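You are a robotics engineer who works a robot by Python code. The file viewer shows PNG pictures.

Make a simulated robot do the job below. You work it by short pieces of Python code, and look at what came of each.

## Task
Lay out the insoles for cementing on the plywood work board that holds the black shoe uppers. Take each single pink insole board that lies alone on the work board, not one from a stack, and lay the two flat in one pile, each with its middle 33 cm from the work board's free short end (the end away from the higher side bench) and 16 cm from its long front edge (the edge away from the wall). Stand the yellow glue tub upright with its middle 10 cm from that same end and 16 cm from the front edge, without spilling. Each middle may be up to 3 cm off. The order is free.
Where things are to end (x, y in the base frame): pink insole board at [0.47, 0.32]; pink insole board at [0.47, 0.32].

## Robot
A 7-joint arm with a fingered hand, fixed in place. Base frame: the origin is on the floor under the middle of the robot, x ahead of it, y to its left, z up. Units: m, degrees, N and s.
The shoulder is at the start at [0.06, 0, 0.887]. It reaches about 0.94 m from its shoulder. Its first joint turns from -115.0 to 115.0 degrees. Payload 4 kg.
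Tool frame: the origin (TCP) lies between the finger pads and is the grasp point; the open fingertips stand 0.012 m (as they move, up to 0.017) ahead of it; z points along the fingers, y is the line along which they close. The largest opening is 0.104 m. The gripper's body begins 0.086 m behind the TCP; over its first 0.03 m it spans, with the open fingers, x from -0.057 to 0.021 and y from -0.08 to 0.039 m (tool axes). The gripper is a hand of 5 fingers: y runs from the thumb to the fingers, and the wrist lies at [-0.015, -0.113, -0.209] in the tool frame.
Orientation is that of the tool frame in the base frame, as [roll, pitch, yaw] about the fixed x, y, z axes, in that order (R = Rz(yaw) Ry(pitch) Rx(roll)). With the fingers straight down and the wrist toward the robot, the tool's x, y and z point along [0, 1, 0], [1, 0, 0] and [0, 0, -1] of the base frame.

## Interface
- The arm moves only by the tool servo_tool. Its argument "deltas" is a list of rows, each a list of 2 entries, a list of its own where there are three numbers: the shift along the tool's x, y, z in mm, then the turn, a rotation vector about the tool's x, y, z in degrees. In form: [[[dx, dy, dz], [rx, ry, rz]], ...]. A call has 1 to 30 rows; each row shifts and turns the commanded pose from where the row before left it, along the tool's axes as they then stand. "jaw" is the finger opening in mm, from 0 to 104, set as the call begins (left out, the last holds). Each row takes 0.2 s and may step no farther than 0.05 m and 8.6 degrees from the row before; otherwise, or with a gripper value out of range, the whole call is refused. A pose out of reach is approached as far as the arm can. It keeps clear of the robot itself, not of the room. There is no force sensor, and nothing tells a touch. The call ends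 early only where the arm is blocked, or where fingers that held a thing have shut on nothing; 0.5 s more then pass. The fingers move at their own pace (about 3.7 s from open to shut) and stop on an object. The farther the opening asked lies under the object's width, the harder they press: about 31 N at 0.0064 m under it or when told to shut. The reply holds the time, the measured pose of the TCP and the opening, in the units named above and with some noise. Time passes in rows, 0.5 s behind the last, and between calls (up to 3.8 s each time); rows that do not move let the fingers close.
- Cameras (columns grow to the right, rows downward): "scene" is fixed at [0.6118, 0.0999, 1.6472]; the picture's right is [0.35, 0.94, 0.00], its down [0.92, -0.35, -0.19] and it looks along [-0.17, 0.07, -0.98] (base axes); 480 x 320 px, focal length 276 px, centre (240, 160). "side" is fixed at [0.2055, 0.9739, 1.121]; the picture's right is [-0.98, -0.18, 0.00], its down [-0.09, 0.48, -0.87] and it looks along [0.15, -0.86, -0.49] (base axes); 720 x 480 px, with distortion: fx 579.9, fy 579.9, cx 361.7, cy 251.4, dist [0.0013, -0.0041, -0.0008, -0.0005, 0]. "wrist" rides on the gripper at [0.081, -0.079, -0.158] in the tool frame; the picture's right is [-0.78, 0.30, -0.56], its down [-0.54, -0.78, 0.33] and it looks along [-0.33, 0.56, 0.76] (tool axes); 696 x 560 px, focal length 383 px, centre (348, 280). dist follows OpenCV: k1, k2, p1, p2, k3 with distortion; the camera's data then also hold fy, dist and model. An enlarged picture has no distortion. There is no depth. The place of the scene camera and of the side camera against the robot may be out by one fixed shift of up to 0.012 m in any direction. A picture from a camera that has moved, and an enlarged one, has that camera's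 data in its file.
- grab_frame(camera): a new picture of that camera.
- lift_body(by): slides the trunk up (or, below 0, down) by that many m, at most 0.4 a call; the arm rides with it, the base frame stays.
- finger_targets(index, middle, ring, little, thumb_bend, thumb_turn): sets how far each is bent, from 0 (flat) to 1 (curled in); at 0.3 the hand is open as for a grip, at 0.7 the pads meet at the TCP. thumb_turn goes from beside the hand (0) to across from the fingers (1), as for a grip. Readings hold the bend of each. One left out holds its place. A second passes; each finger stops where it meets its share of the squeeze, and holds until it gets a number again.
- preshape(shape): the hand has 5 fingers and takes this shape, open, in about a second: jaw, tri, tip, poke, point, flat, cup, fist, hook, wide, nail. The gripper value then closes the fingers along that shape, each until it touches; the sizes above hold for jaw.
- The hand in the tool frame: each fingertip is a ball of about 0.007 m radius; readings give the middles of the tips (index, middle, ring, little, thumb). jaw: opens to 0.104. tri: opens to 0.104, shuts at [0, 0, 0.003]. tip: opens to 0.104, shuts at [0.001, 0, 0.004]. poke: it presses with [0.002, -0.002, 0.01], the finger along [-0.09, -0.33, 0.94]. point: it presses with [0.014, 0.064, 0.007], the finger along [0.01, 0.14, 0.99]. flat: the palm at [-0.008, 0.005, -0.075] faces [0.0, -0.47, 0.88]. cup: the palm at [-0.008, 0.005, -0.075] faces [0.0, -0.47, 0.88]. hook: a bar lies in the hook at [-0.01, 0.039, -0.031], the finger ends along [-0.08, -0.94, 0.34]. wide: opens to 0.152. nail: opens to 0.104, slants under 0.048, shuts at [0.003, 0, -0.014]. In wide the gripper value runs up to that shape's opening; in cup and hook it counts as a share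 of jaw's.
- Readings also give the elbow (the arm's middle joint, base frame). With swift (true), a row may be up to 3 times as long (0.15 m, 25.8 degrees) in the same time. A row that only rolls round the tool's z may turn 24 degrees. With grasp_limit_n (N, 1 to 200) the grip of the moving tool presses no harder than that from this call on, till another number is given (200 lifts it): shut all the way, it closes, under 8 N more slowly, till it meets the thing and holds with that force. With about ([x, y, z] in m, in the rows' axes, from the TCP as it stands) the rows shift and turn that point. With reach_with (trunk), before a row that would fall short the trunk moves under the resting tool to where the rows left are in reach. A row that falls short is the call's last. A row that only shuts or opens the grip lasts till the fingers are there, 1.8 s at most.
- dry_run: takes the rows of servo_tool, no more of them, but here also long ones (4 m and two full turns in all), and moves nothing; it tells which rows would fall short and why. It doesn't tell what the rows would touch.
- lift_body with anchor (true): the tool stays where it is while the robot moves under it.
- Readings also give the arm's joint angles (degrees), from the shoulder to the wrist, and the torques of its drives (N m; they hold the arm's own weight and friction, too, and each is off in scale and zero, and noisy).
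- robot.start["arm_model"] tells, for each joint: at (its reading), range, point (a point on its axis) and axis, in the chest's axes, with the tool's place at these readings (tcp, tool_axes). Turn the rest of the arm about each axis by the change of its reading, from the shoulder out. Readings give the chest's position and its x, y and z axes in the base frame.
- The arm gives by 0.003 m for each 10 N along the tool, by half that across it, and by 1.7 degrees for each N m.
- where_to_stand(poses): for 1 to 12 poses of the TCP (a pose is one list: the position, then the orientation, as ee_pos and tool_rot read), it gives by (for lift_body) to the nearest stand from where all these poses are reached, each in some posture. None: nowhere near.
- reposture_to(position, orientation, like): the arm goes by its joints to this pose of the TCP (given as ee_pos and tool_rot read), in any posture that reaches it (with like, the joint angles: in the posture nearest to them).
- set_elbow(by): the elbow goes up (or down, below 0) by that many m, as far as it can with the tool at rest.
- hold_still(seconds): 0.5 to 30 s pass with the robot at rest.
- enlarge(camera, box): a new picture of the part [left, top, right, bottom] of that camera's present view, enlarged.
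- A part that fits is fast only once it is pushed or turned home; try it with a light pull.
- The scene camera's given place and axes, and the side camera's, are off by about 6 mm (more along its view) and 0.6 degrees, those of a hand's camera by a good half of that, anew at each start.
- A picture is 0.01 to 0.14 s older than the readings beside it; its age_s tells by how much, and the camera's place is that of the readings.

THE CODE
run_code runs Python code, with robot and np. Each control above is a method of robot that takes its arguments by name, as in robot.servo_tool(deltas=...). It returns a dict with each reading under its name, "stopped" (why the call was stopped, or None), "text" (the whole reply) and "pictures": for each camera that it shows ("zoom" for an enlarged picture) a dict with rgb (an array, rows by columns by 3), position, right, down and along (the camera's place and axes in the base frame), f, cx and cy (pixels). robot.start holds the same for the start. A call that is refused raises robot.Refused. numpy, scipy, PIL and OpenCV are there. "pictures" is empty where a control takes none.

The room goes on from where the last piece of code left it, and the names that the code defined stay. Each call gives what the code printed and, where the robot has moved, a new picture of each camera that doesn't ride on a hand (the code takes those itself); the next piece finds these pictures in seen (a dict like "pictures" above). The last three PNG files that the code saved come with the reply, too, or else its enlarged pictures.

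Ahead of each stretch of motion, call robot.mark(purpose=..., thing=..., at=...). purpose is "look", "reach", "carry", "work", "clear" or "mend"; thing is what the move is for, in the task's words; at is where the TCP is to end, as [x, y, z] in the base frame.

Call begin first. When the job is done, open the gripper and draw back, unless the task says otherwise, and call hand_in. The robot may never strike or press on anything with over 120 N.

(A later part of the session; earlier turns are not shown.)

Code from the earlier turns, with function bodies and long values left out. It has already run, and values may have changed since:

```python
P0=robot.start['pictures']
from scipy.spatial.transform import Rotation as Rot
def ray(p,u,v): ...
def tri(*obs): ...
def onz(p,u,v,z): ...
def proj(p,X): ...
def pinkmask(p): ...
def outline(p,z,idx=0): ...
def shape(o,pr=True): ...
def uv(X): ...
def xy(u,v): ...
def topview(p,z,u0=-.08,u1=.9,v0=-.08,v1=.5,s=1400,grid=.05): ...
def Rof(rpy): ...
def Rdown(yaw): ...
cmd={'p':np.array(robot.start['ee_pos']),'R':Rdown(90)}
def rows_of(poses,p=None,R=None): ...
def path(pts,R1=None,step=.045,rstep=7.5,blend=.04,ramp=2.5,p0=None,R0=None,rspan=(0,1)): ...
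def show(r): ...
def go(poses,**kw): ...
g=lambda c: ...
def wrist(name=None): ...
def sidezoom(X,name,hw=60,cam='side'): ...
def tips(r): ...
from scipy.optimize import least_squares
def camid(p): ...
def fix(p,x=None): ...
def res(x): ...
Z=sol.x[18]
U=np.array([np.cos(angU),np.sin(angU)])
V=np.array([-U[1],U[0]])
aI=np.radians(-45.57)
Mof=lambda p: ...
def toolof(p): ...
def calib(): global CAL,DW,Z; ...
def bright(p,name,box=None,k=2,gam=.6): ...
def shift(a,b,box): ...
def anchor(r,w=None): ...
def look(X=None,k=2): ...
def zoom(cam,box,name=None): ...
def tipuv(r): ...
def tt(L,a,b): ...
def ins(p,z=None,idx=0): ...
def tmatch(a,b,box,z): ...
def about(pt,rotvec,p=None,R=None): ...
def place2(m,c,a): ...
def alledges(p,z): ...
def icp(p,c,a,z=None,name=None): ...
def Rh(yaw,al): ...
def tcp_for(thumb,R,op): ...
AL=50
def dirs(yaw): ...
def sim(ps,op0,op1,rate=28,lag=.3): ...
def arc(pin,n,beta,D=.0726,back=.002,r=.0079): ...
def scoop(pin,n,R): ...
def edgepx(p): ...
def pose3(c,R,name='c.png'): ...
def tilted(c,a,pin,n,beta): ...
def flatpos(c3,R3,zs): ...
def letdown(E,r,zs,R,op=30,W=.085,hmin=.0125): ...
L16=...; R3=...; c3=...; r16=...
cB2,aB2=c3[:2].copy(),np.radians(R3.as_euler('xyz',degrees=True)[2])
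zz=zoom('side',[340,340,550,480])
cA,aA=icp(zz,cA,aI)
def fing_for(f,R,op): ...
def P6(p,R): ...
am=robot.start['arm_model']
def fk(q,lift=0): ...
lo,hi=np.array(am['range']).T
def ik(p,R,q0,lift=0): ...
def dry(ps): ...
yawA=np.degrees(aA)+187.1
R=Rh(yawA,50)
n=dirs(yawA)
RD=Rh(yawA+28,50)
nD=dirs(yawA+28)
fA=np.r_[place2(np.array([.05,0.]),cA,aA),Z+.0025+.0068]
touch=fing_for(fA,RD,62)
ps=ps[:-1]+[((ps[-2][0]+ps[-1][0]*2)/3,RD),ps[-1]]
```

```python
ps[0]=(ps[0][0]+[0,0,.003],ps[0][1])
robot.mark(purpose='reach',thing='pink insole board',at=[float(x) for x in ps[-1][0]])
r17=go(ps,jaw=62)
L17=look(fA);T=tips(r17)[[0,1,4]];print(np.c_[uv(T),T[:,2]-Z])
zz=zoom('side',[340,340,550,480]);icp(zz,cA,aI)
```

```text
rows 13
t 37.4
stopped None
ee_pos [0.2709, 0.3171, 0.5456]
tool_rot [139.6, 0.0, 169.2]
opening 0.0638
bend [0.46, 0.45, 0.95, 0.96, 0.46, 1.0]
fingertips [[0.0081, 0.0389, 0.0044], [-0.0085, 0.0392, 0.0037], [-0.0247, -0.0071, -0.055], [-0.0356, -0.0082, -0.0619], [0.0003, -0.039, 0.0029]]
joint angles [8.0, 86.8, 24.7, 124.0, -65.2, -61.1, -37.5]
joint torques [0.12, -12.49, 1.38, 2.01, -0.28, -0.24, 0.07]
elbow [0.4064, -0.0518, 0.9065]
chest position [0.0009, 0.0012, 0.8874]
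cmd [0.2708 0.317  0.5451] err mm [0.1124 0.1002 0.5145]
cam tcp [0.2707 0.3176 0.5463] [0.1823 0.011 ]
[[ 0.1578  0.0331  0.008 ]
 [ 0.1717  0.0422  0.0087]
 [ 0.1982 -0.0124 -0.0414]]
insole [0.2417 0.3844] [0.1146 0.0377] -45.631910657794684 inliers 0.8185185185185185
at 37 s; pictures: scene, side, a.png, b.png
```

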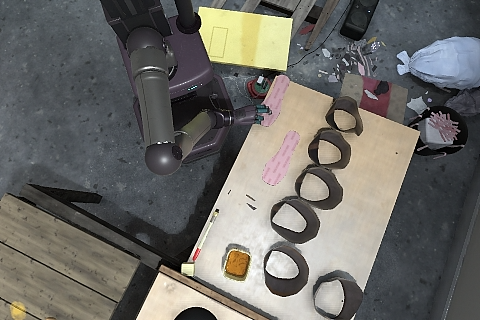

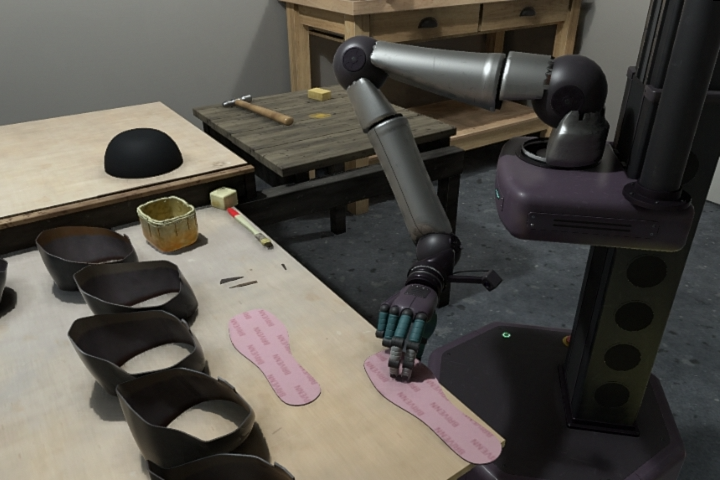

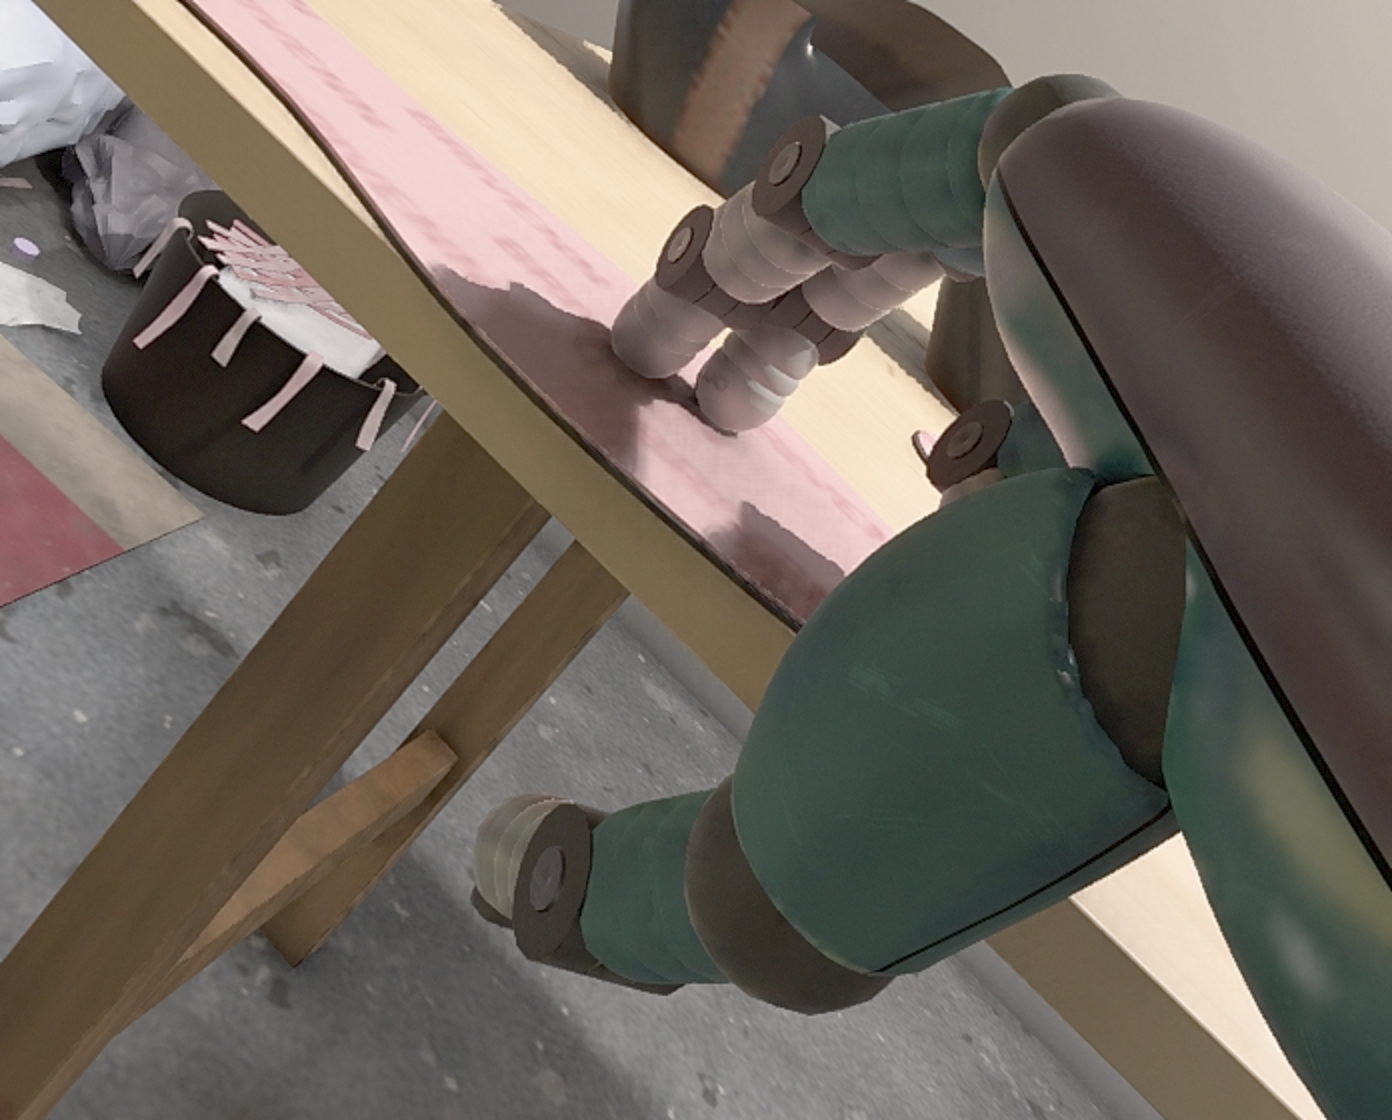

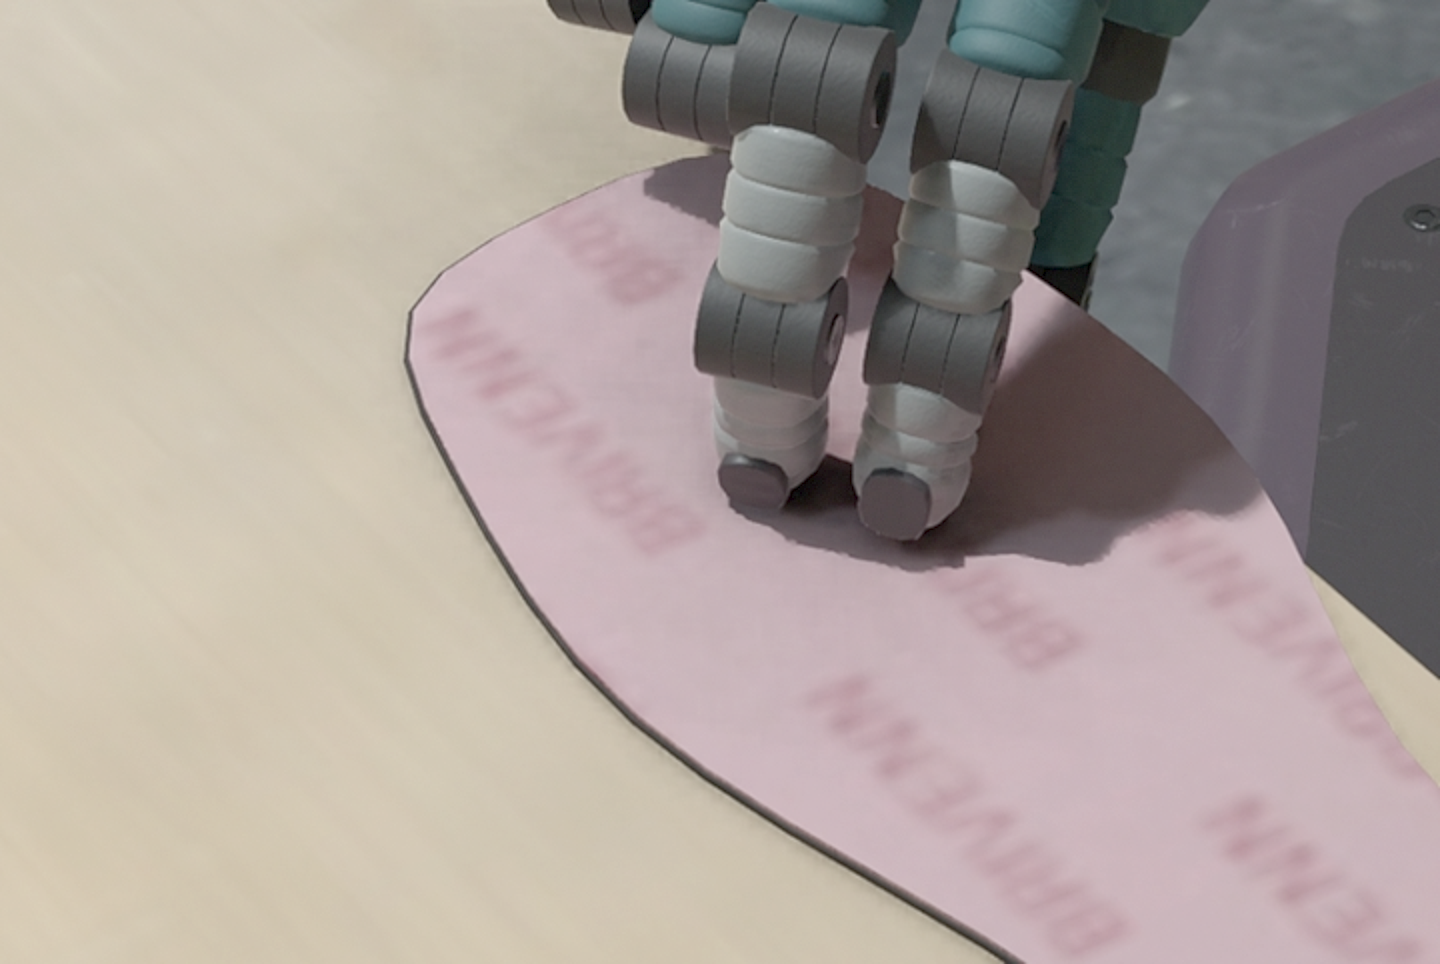

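```python
p=cmd['p']+np.r_[.19*U-.0215*V,-.0007]
robot.mark(purpose='work',thing='pink insole board',at=[float(x) for x in p])
ps=path([cmd['p']+np.r_[.005*U,-.0007],p],RD,step=.02,ramp=3);print(dry(ps))
r18=go(ps)
T=tips(r18)[[0,1,4]];print(np.c_[uv(T),T[:,2]-Z])
L18=look(T[0])
c3,R3=pose3(np.r_[cA+.19*U-.0215*V,Z+.0025],Rot.from_rotvec([0,0,aA]))
```

```text
every row is in reach
rows 13
t 40.6
stopped None
ee_pos [0.3909, 0.1687, 0.546]
tool_rot [139.4, 0.1, 169.3]
opening 0.0627
bend [0.47, 0.46, 0.95, 0.96, 0.45, 1.0]
fingertips [[0.0095, 0.0368, 0.0042], [-0.0088, 0.0384, 0.0042], [-0.0247, -0.0071, -0.055], [-0.0356, -0.0082, -0.0619], [0.0003, -0.039, 0.0029]]
joint angles [20.3, 75.3, 9.9, 110.4, -95.3, -67.5, -4.8]
joint torques [0.56, -14.65, -1.28, -0.71, 0.29, 0.25, 0.03]
elbow [0.3777, -0.1174, 0.9754]
chest position [0.0009, 0.0009, 0.8873]
cmd [0.39   0.1675 0.5444] err mm [0.9444 1.2369 1.6145]
[[ 0.3474  0.0107  0.0073]
 [ 0.3618  0.022   0.0083]
 [ 0.388  -0.0324 -0.0411]]
cam tcp [0.3893 0.1701 0.5471] [ 0.3705 -0.0094]
insole [0.358  0.2344 0.5613] uv [0.3028 0.0139] h 0.0019 rpy [ -0.0297   0.041  -44.2717] lowest 0.0018 inl 0.82
at 41 s; pictures: scene, side, a.png, b.png, c.png
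```

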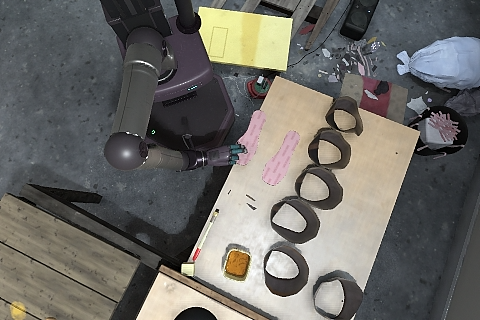

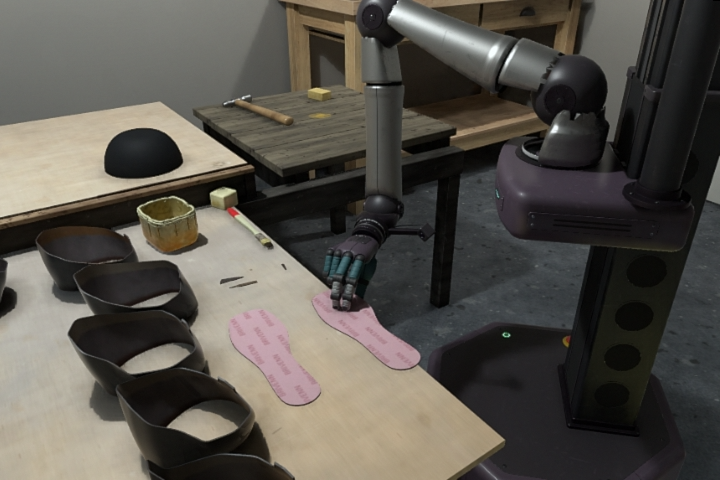

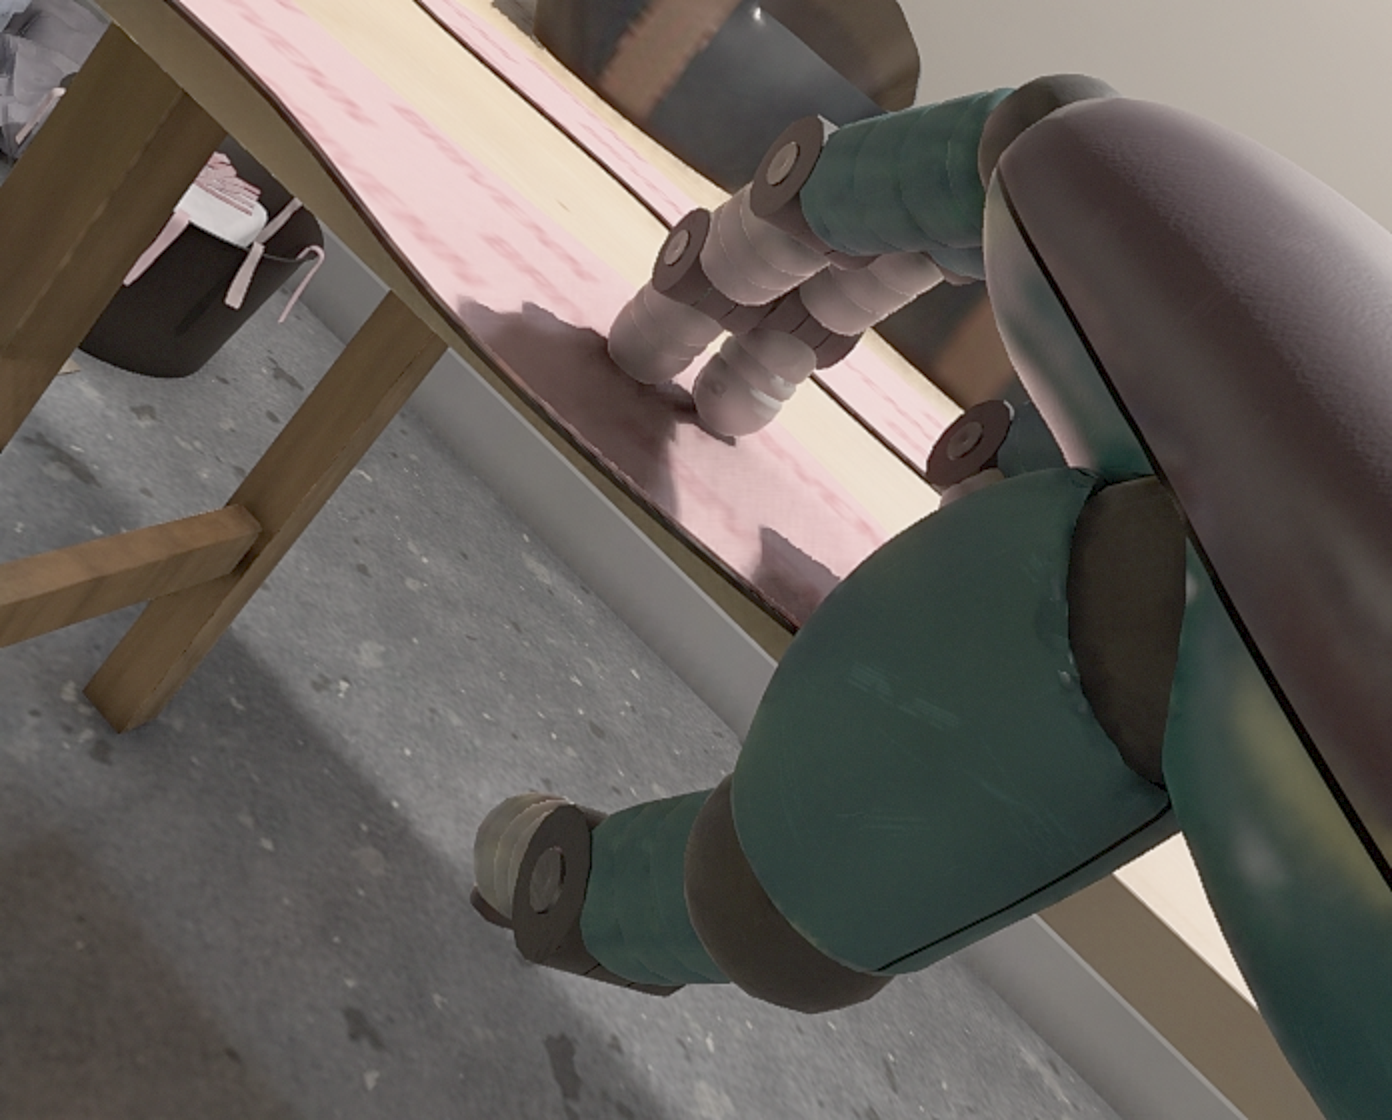

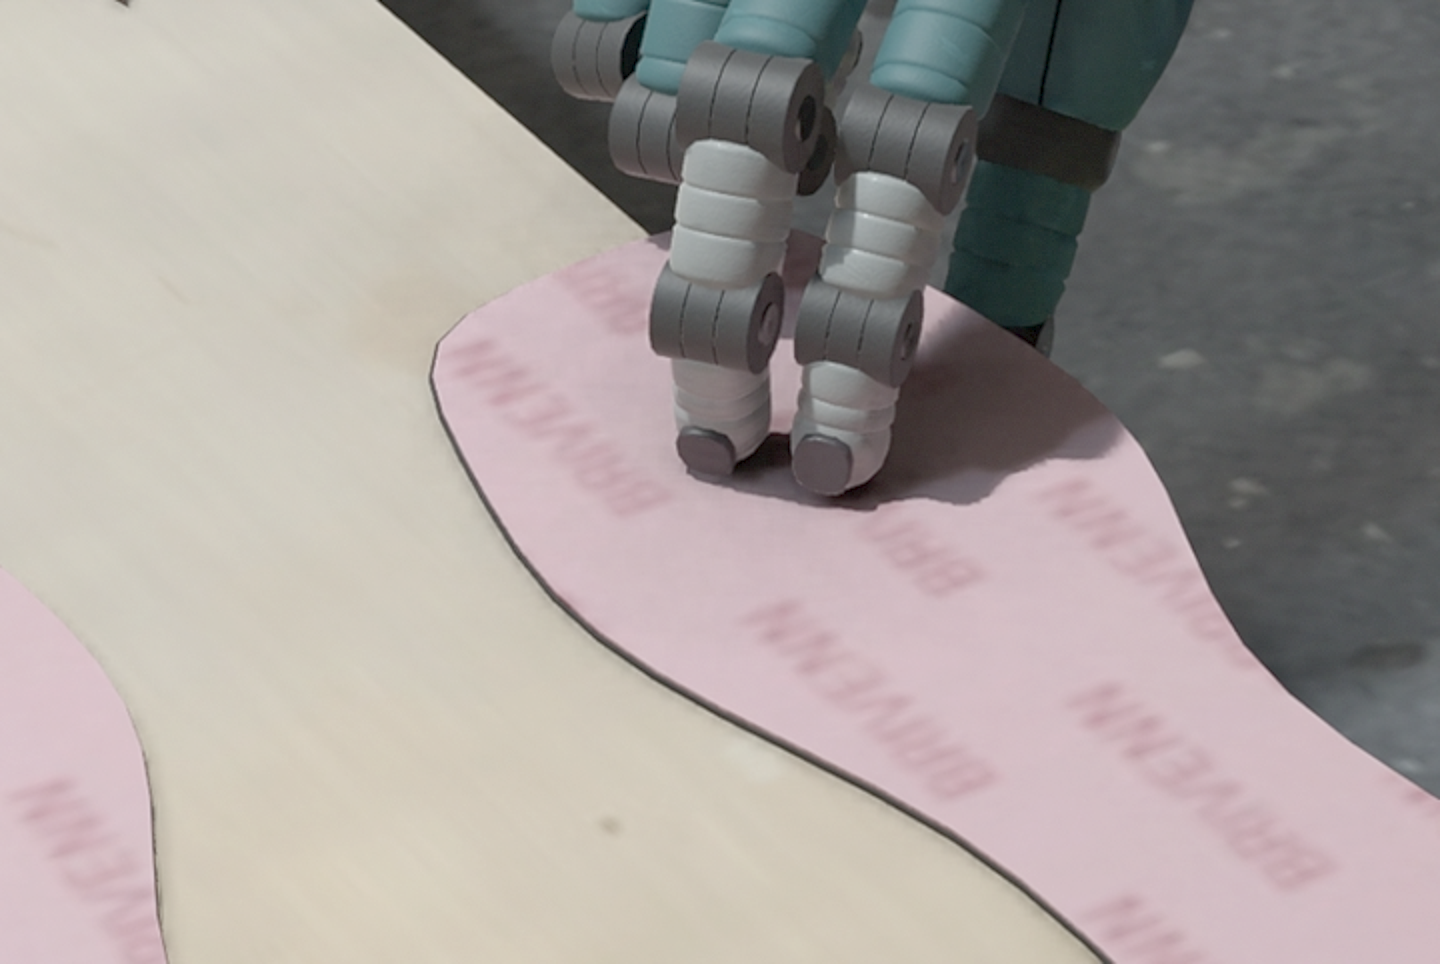

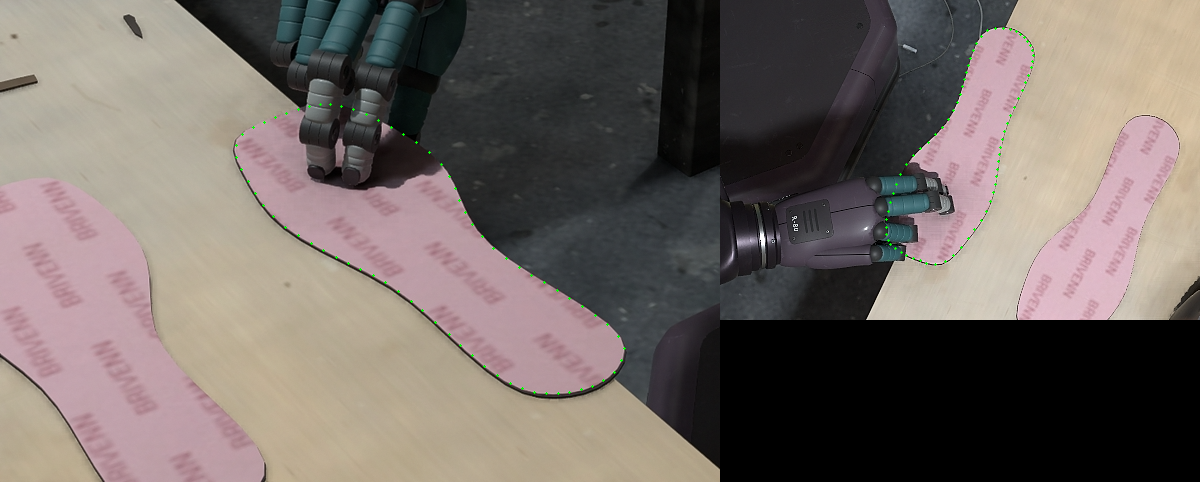

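```python
cA,aA=c3[:2].copy(),np.radians(R3.as_euler('xyz',degrees=True)[2])
yawA=np.degrees(aA)+187.1;RG=Rh(yawA,AL);nA=dirs(yawA)
pin=np.r_[place2(np.array([.027,-.030]),cA,aA),Z];print(uv(pin))
under=tcp_for(pin-.0005*nA+[0,0,-.0175],RG,38)
p0=cmd['p'].copy()
wp=[np.r_[p0[:2]+.003*nD[:2],under[2]],under-.008*nA+np.r_[.008*U,0],under,tcp_for(arc(pin,nA,12,back=0),RG,38),tcp_for(arc(pin,nA,22,back=-.0005),RG,38),tcp_for(arc(pin,nA,AL,back=-.0025),RG,2)+[0,0,.002]]
ps=path(wp,RG,step=.012,rstep=8.4,blend=.006,ramp=1.2,rspan=(.1,.55));sim(ps,62,38);d=dry(ps);print(d)
```

```text
[ 0.3302 -0.0157]
0 48 thumb [385. -28. -33.] fingers [357.  12.   7.]
1 42 thumb [380. -25. -20.] fingers [356.  12.  16.]
2 38 thumb [366. -24. -17.] fingers [348.  13.  16.]
3 38 thumb [352. -24. -17.] fingers [338.  15.  16.]
4 38 thumb [339. -22. -17.] fingers [329.  18.  16.]
5 38 thumb [330. -16. -12.] fingers [325.  25.  21.]
6 38 thumb [330. -16.  -0.] fingers [325.  25.  33.]
7 38 thumb [330. -15.  11.] fingers [324.  26.  45.]
8 38 thumb [330. -12.  23.] fingers [324.  29.  56.]
9 38 thumb [329.  -9.  34.] fingers [324.  32.  68.]
10 38 thumb [329.  -8.  39.] fingers [324.  33.  72.]
every row is in reach
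at 41 s; pictures: scene, side
```

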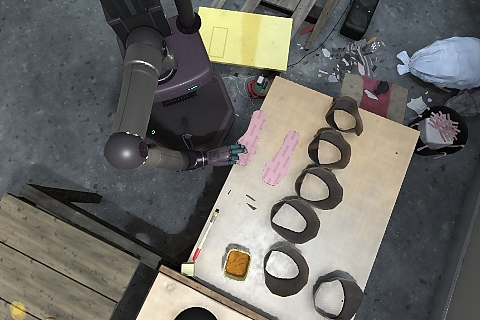

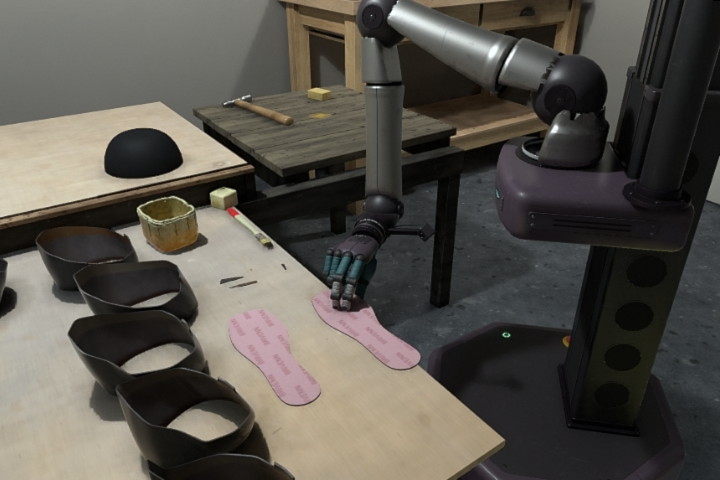

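```python
a0=p0+.005*nD+[0,0,.011];a1=np.r_[p0[:2]+.006*nD[:2],under[2]+.001]
ps=[(a0,RD)]+path([a1,under+[0,0,.001]],RG,step=.012,rstep=6.5,blend=.004,ramp=1.2,p0=a0,R0=RD)
ps+=path(wp[3:],RG,step=.012,blend=.006,ramp=1.2,p0=ps[-1][0],R0=RG)
sim(ps,62,38);d=dry(ps);print(d)
assert d.startswith('every')
robot.mark(purpose='reach',thing='pink insole board',at=[float(x) for x in ps[-1][0]])
r19=go(ps,jaw=38,grasp_limit_n=9)
c3,R3=pose3(*tilted(cA,aA,pin,nA,36))
th=R3.inv().apply(tips(r19)[4]-c3);print('thumb in insole frame',th)
if -.036<th[1]<-.02 and abs(th[2]+.0104)<.004:
    r20=go([(cmd['p'].copy(),RG)],jaw=0)
    c3,R3=pose3(*tilted(cA,aA,pin,nA,48))
    print(R3.inv().apply(tips(r20)[[0,1,4]]-c3));cf,E=flatpos(c3,R3,Z)
L20=look(cmd['p'])
```

```text
0 48 thumb [383. -25. -27.] fingers [355.  15.  13.]
1 42 thumb [380. -23. -21.] fingers [357.  15.  15.]
2 38 thumb [369. -21. -16.] fingers [351.  16.  17.]
3 38 thumb [358. -20. -16.] fingers [343.  19.  17.]
4 38 thumb [347. -18. -16.] fingers [335.  21.  17.]
5 38 thumb [335. -17. -16.] fingers [328.  24.  17.]
6 38 thumb [330. -16. -16.] fingers [325.  25.  17.]
7 38 thumb [330. -16. -12.] fingers [325.  25.  22.]
8 38 thumb [330. -16.   0.] fingers [325.  25.  33.]
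9 38 thumb [330. -15.  12.] fingers [324.  26.  45.]
10 38 thumb [330. -12.  23.] fingers [324.  29.  56.]
11 38 thumb [329.  -9.  34.] fingers [324.  32.  68.]
12 38 thumb [329.  -8.  39.] fingers [324.  33.  72.]
every row is in reach
rows 13
t 43.8
stopped None
ee_pos [0.3727, 0.2158, 0.6167]
tool_rot [140.1, 0.0, 143.0]
opening 0.038
bend [0.55, 0.56, 0.95, 0.96, 0.56, 1.0]
fingertips [[0.0089, 0.0265, 0.0039], [-0.0098, 0.026, 0.0034], [-0.0247, -0.0071, -0.055], [-0.0375, -0.0077, -0.0621], [0.0001, -0.0269, 0.0034]]
joint angles [24.7, 73.3, 25.6, 135.4, -52.6, -68.5, -36.6]
joint torques [-0.22, -13.25, 2.38, 2.34, -0.65, -1.13, 0.09]
elbow [0.3669, -0.143, 0.9888]
chest position [0.0004, 0.0003, 0.8886]
cmd [0.3721 0.2149 0.6179] err mm [ 0.5712  0.9084 -1.1522]
insole [0.3644 0.2422 0.584 ] uv [0.3019 0.0239] h 0.0246 rpy [-36.0704  -4.0994 -42.2524] lowest 0.0013 inl 0.84
thumb in insole frame [ 0.0263 -0.0326 -0.0102]
rows 1
t 45.8
stopped None
ee_pos [0.3724, 0.2163, 0.6171]
tool_rot [140.0, 0.0, 142.8]
opening 0.0001
bend [0.7, 0.7, 0.97, 0.98, 0.7, 1.0]
fingertips [[0.0086, 0.0056, 0.0034], [-0.0089, 0.0063, 0.0027], [-0.0254, -0.0069, -0.0583], [-0.0361, -0.0079, -0.0642], [0.0, -0.0077, 0.0028]]
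joint angles [24.7, 73.3, 25.7, 135.4, -52.6, -68.5, -36.6]
joint torques [-0.13, -13.25, 2.3, 2.55, -0.64, -1.01, 0.05]
elbow [0.3641, -0.1362, 0.9905]
chest position [0.0004, 0.0003, 0.8886]
cmd [0.3721 0.2149 0.6179] err mm [ 0.2712  1.4084 -0.7522]
insole [0.3693 0.2496 0.5904] uv [0.3001 0.0326] h 0.0309 rpy [-48.7695  -5.2655 -40.8503] lowest 0.0012 inl 0.91
[[ 0.0176 -0.0311  0.0043]
 [ 0.0351 -0.0298  0.0048]
 [ 0.0261 -0.031  -0.0091]]
tilt 48.981017479992836 far edge heights (ball, heel) [-0.0005 -0.0003] flat uv [0.3025 0.0174] -43.23850058185087
cam tcp [0.371  0.2178 0.6186] [0.3238 0.0113]
at 46 s; pictures: scene, side, c.png, a.png, b.png
```

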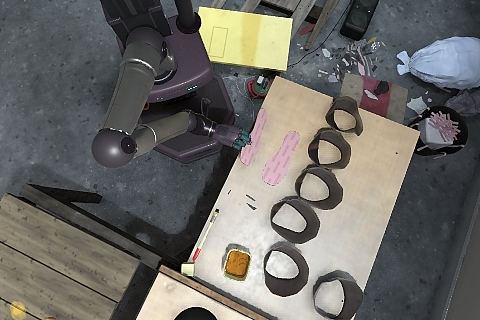

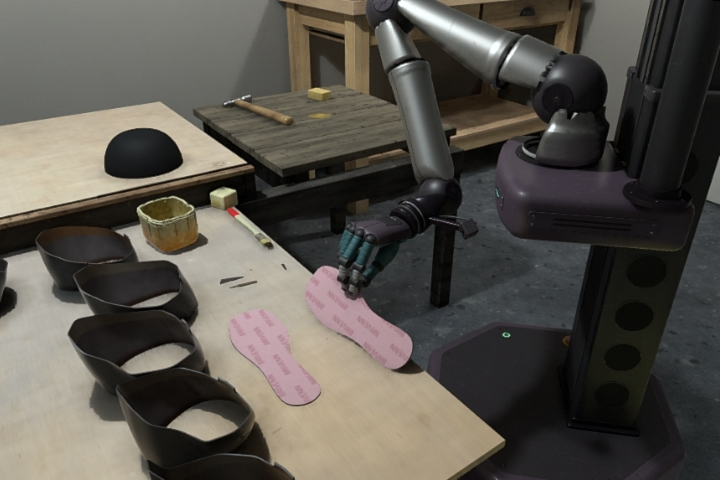

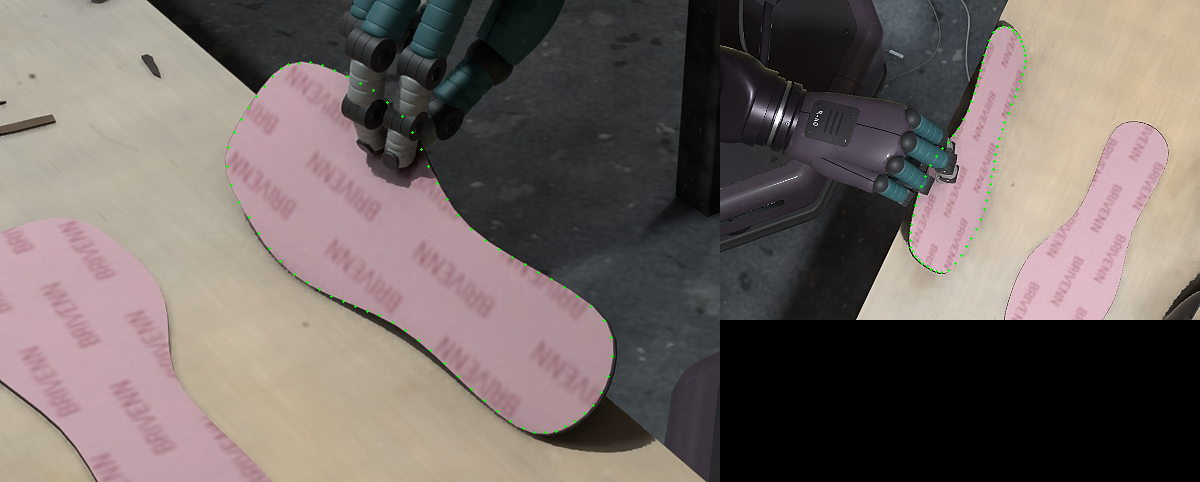

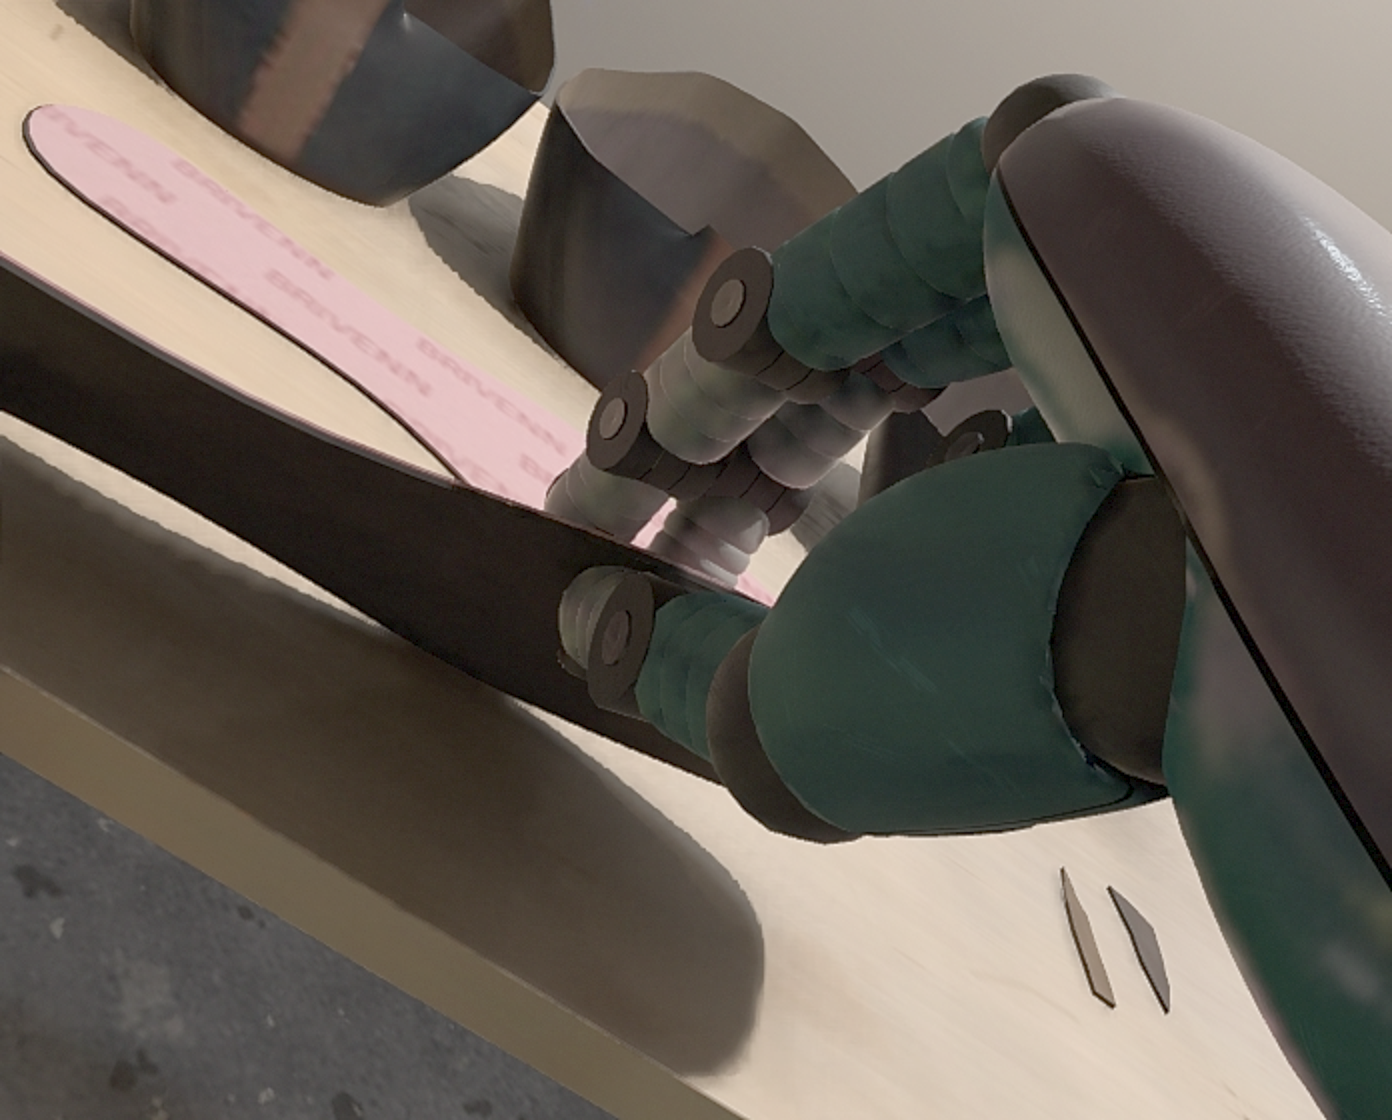

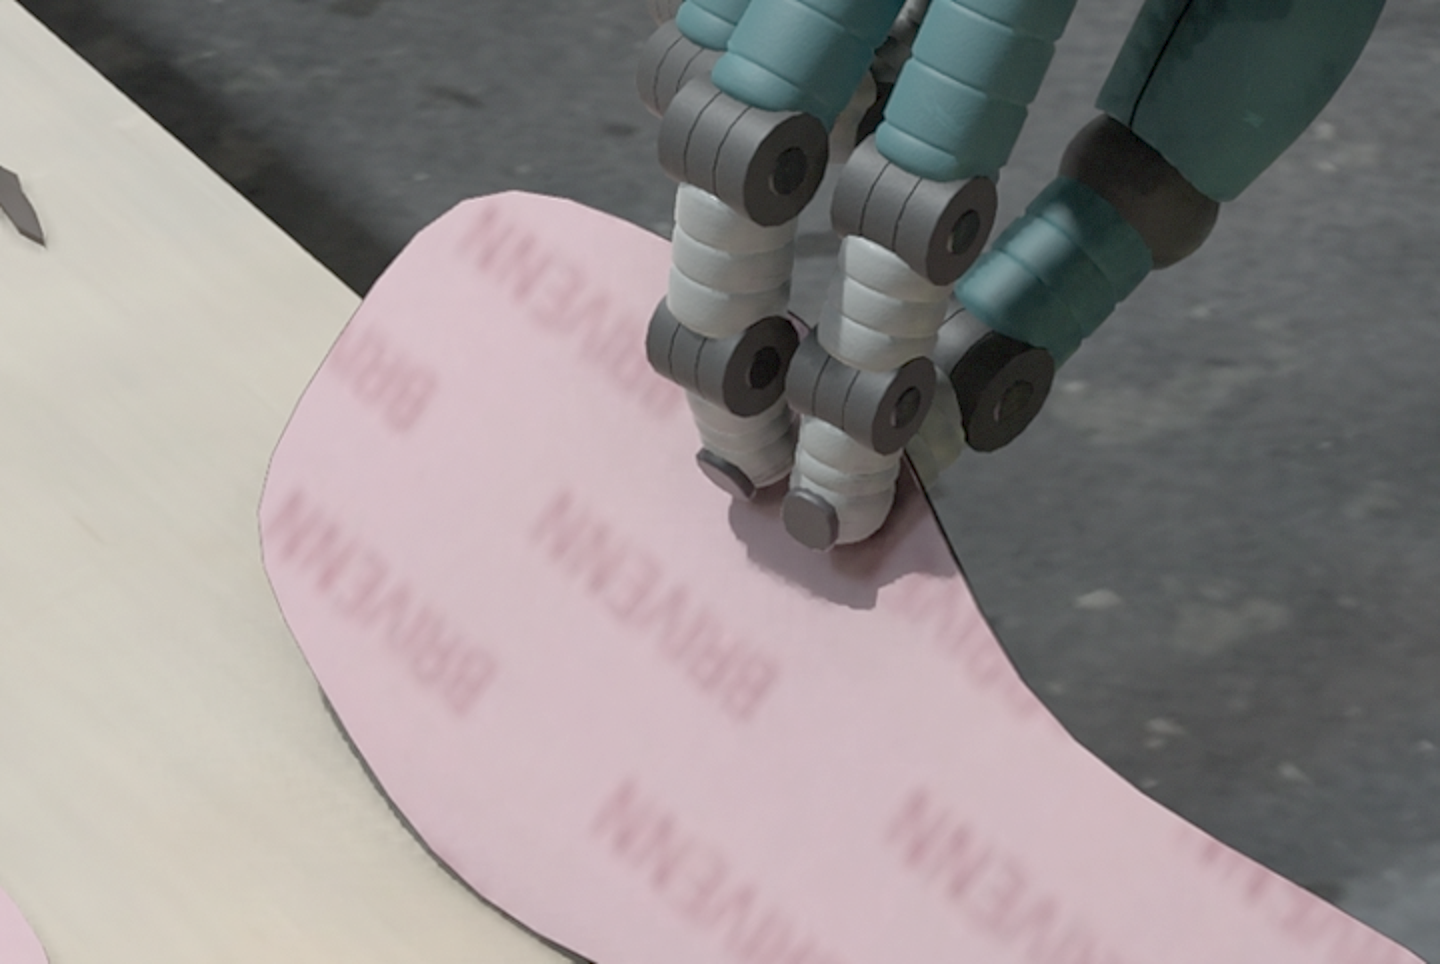

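```python
anchor(r20,L20[0]);pk=cmd['p'].copy()
dy=-4.5;Tz=Rot.from_rotvec([0,0,dy],degrees=True);RP=Tz*RG
tgt=cB2-.007*V
pend=np.r_[tgt-Tz.apply(cf-pk)[:2],pk[2]+.0025]
robot.mark(purpose='carry',thing='pink insole board',at=[float(x) for x in pend])
ps=path([pk+[0,0,.036],pend+[0,0,.034],pend+[0,0,.014]],RP,step=.028,blend=.02)
d=dry(ps);print(d);assert d.startswith('every')
r21=go(ps)
L21=look(cmd['p']-[0,0,.02]);c3,R3=pose3(cmd['p']+Tz.apply(c3-pk)-[0,0,.002],Tz*R3);cf,E=flatpos(c3,R3,Z+.0025)
print(R3.inv().apply(tips(r21)[[0,1,4]]-c3),uv(cB2))
```

```text
every row is in reach
rows 9
t 48.2
stopped None
ee_pos [0.4875, 0.2977, 0.6335]
tool_rot [139.8, -0.1, 138.1]
opening 0.0001
bend [0.7, 0.7, 1.0, 1.0, 0.7, 1.0]
fingertips [[0.0087, 0.0052, 0.0037], [-0.0089, 0.0063, 0.0027], [-0.0255, -0.0049, -0.0649], [-0.0377, -0.0049, -0.071], [0.0004, -0.0073, 0.0022]]
joint angles [13.6, 70.1, 37.7, 118.9, -33.0, -57.5, -31.8]
joint torques [-0.28, -15.65, 3.84, -0.17, -0.43, -1.15, 0.12]
elbow [0.3807, -0.0772, 1.0058]
chest position [0.0015, 0.0008, 0.887]
cmd [0.4854 0.2992 0.6344] err mm [ 2.1155 -1.4966 -0.8653]
cam tcp [0.4866 0.2994 0.6352] [0.3479 0.1507]
insole [0.4865 0.3319 0.6054] uv [0.3248 0.1736] h 0.0459 rpy [-48.5259  -7.464  -44.9542] lowest 0.0127 inl 0.47
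tilt 48.95365461077315 far edge heights (ball, heel) [0.0134 0.0086] flat uv [0.3265 0.1589] -48.32227117944783
[[ 0.0194 -0.0314  0.0043]
 [ 0.037  -0.03    0.0046]
 [ 0.0273 -0.032  -0.0086]] [0.3253 0.1646]
at 48 s; pictures: scene, side, a.png, b.png, c.png
```

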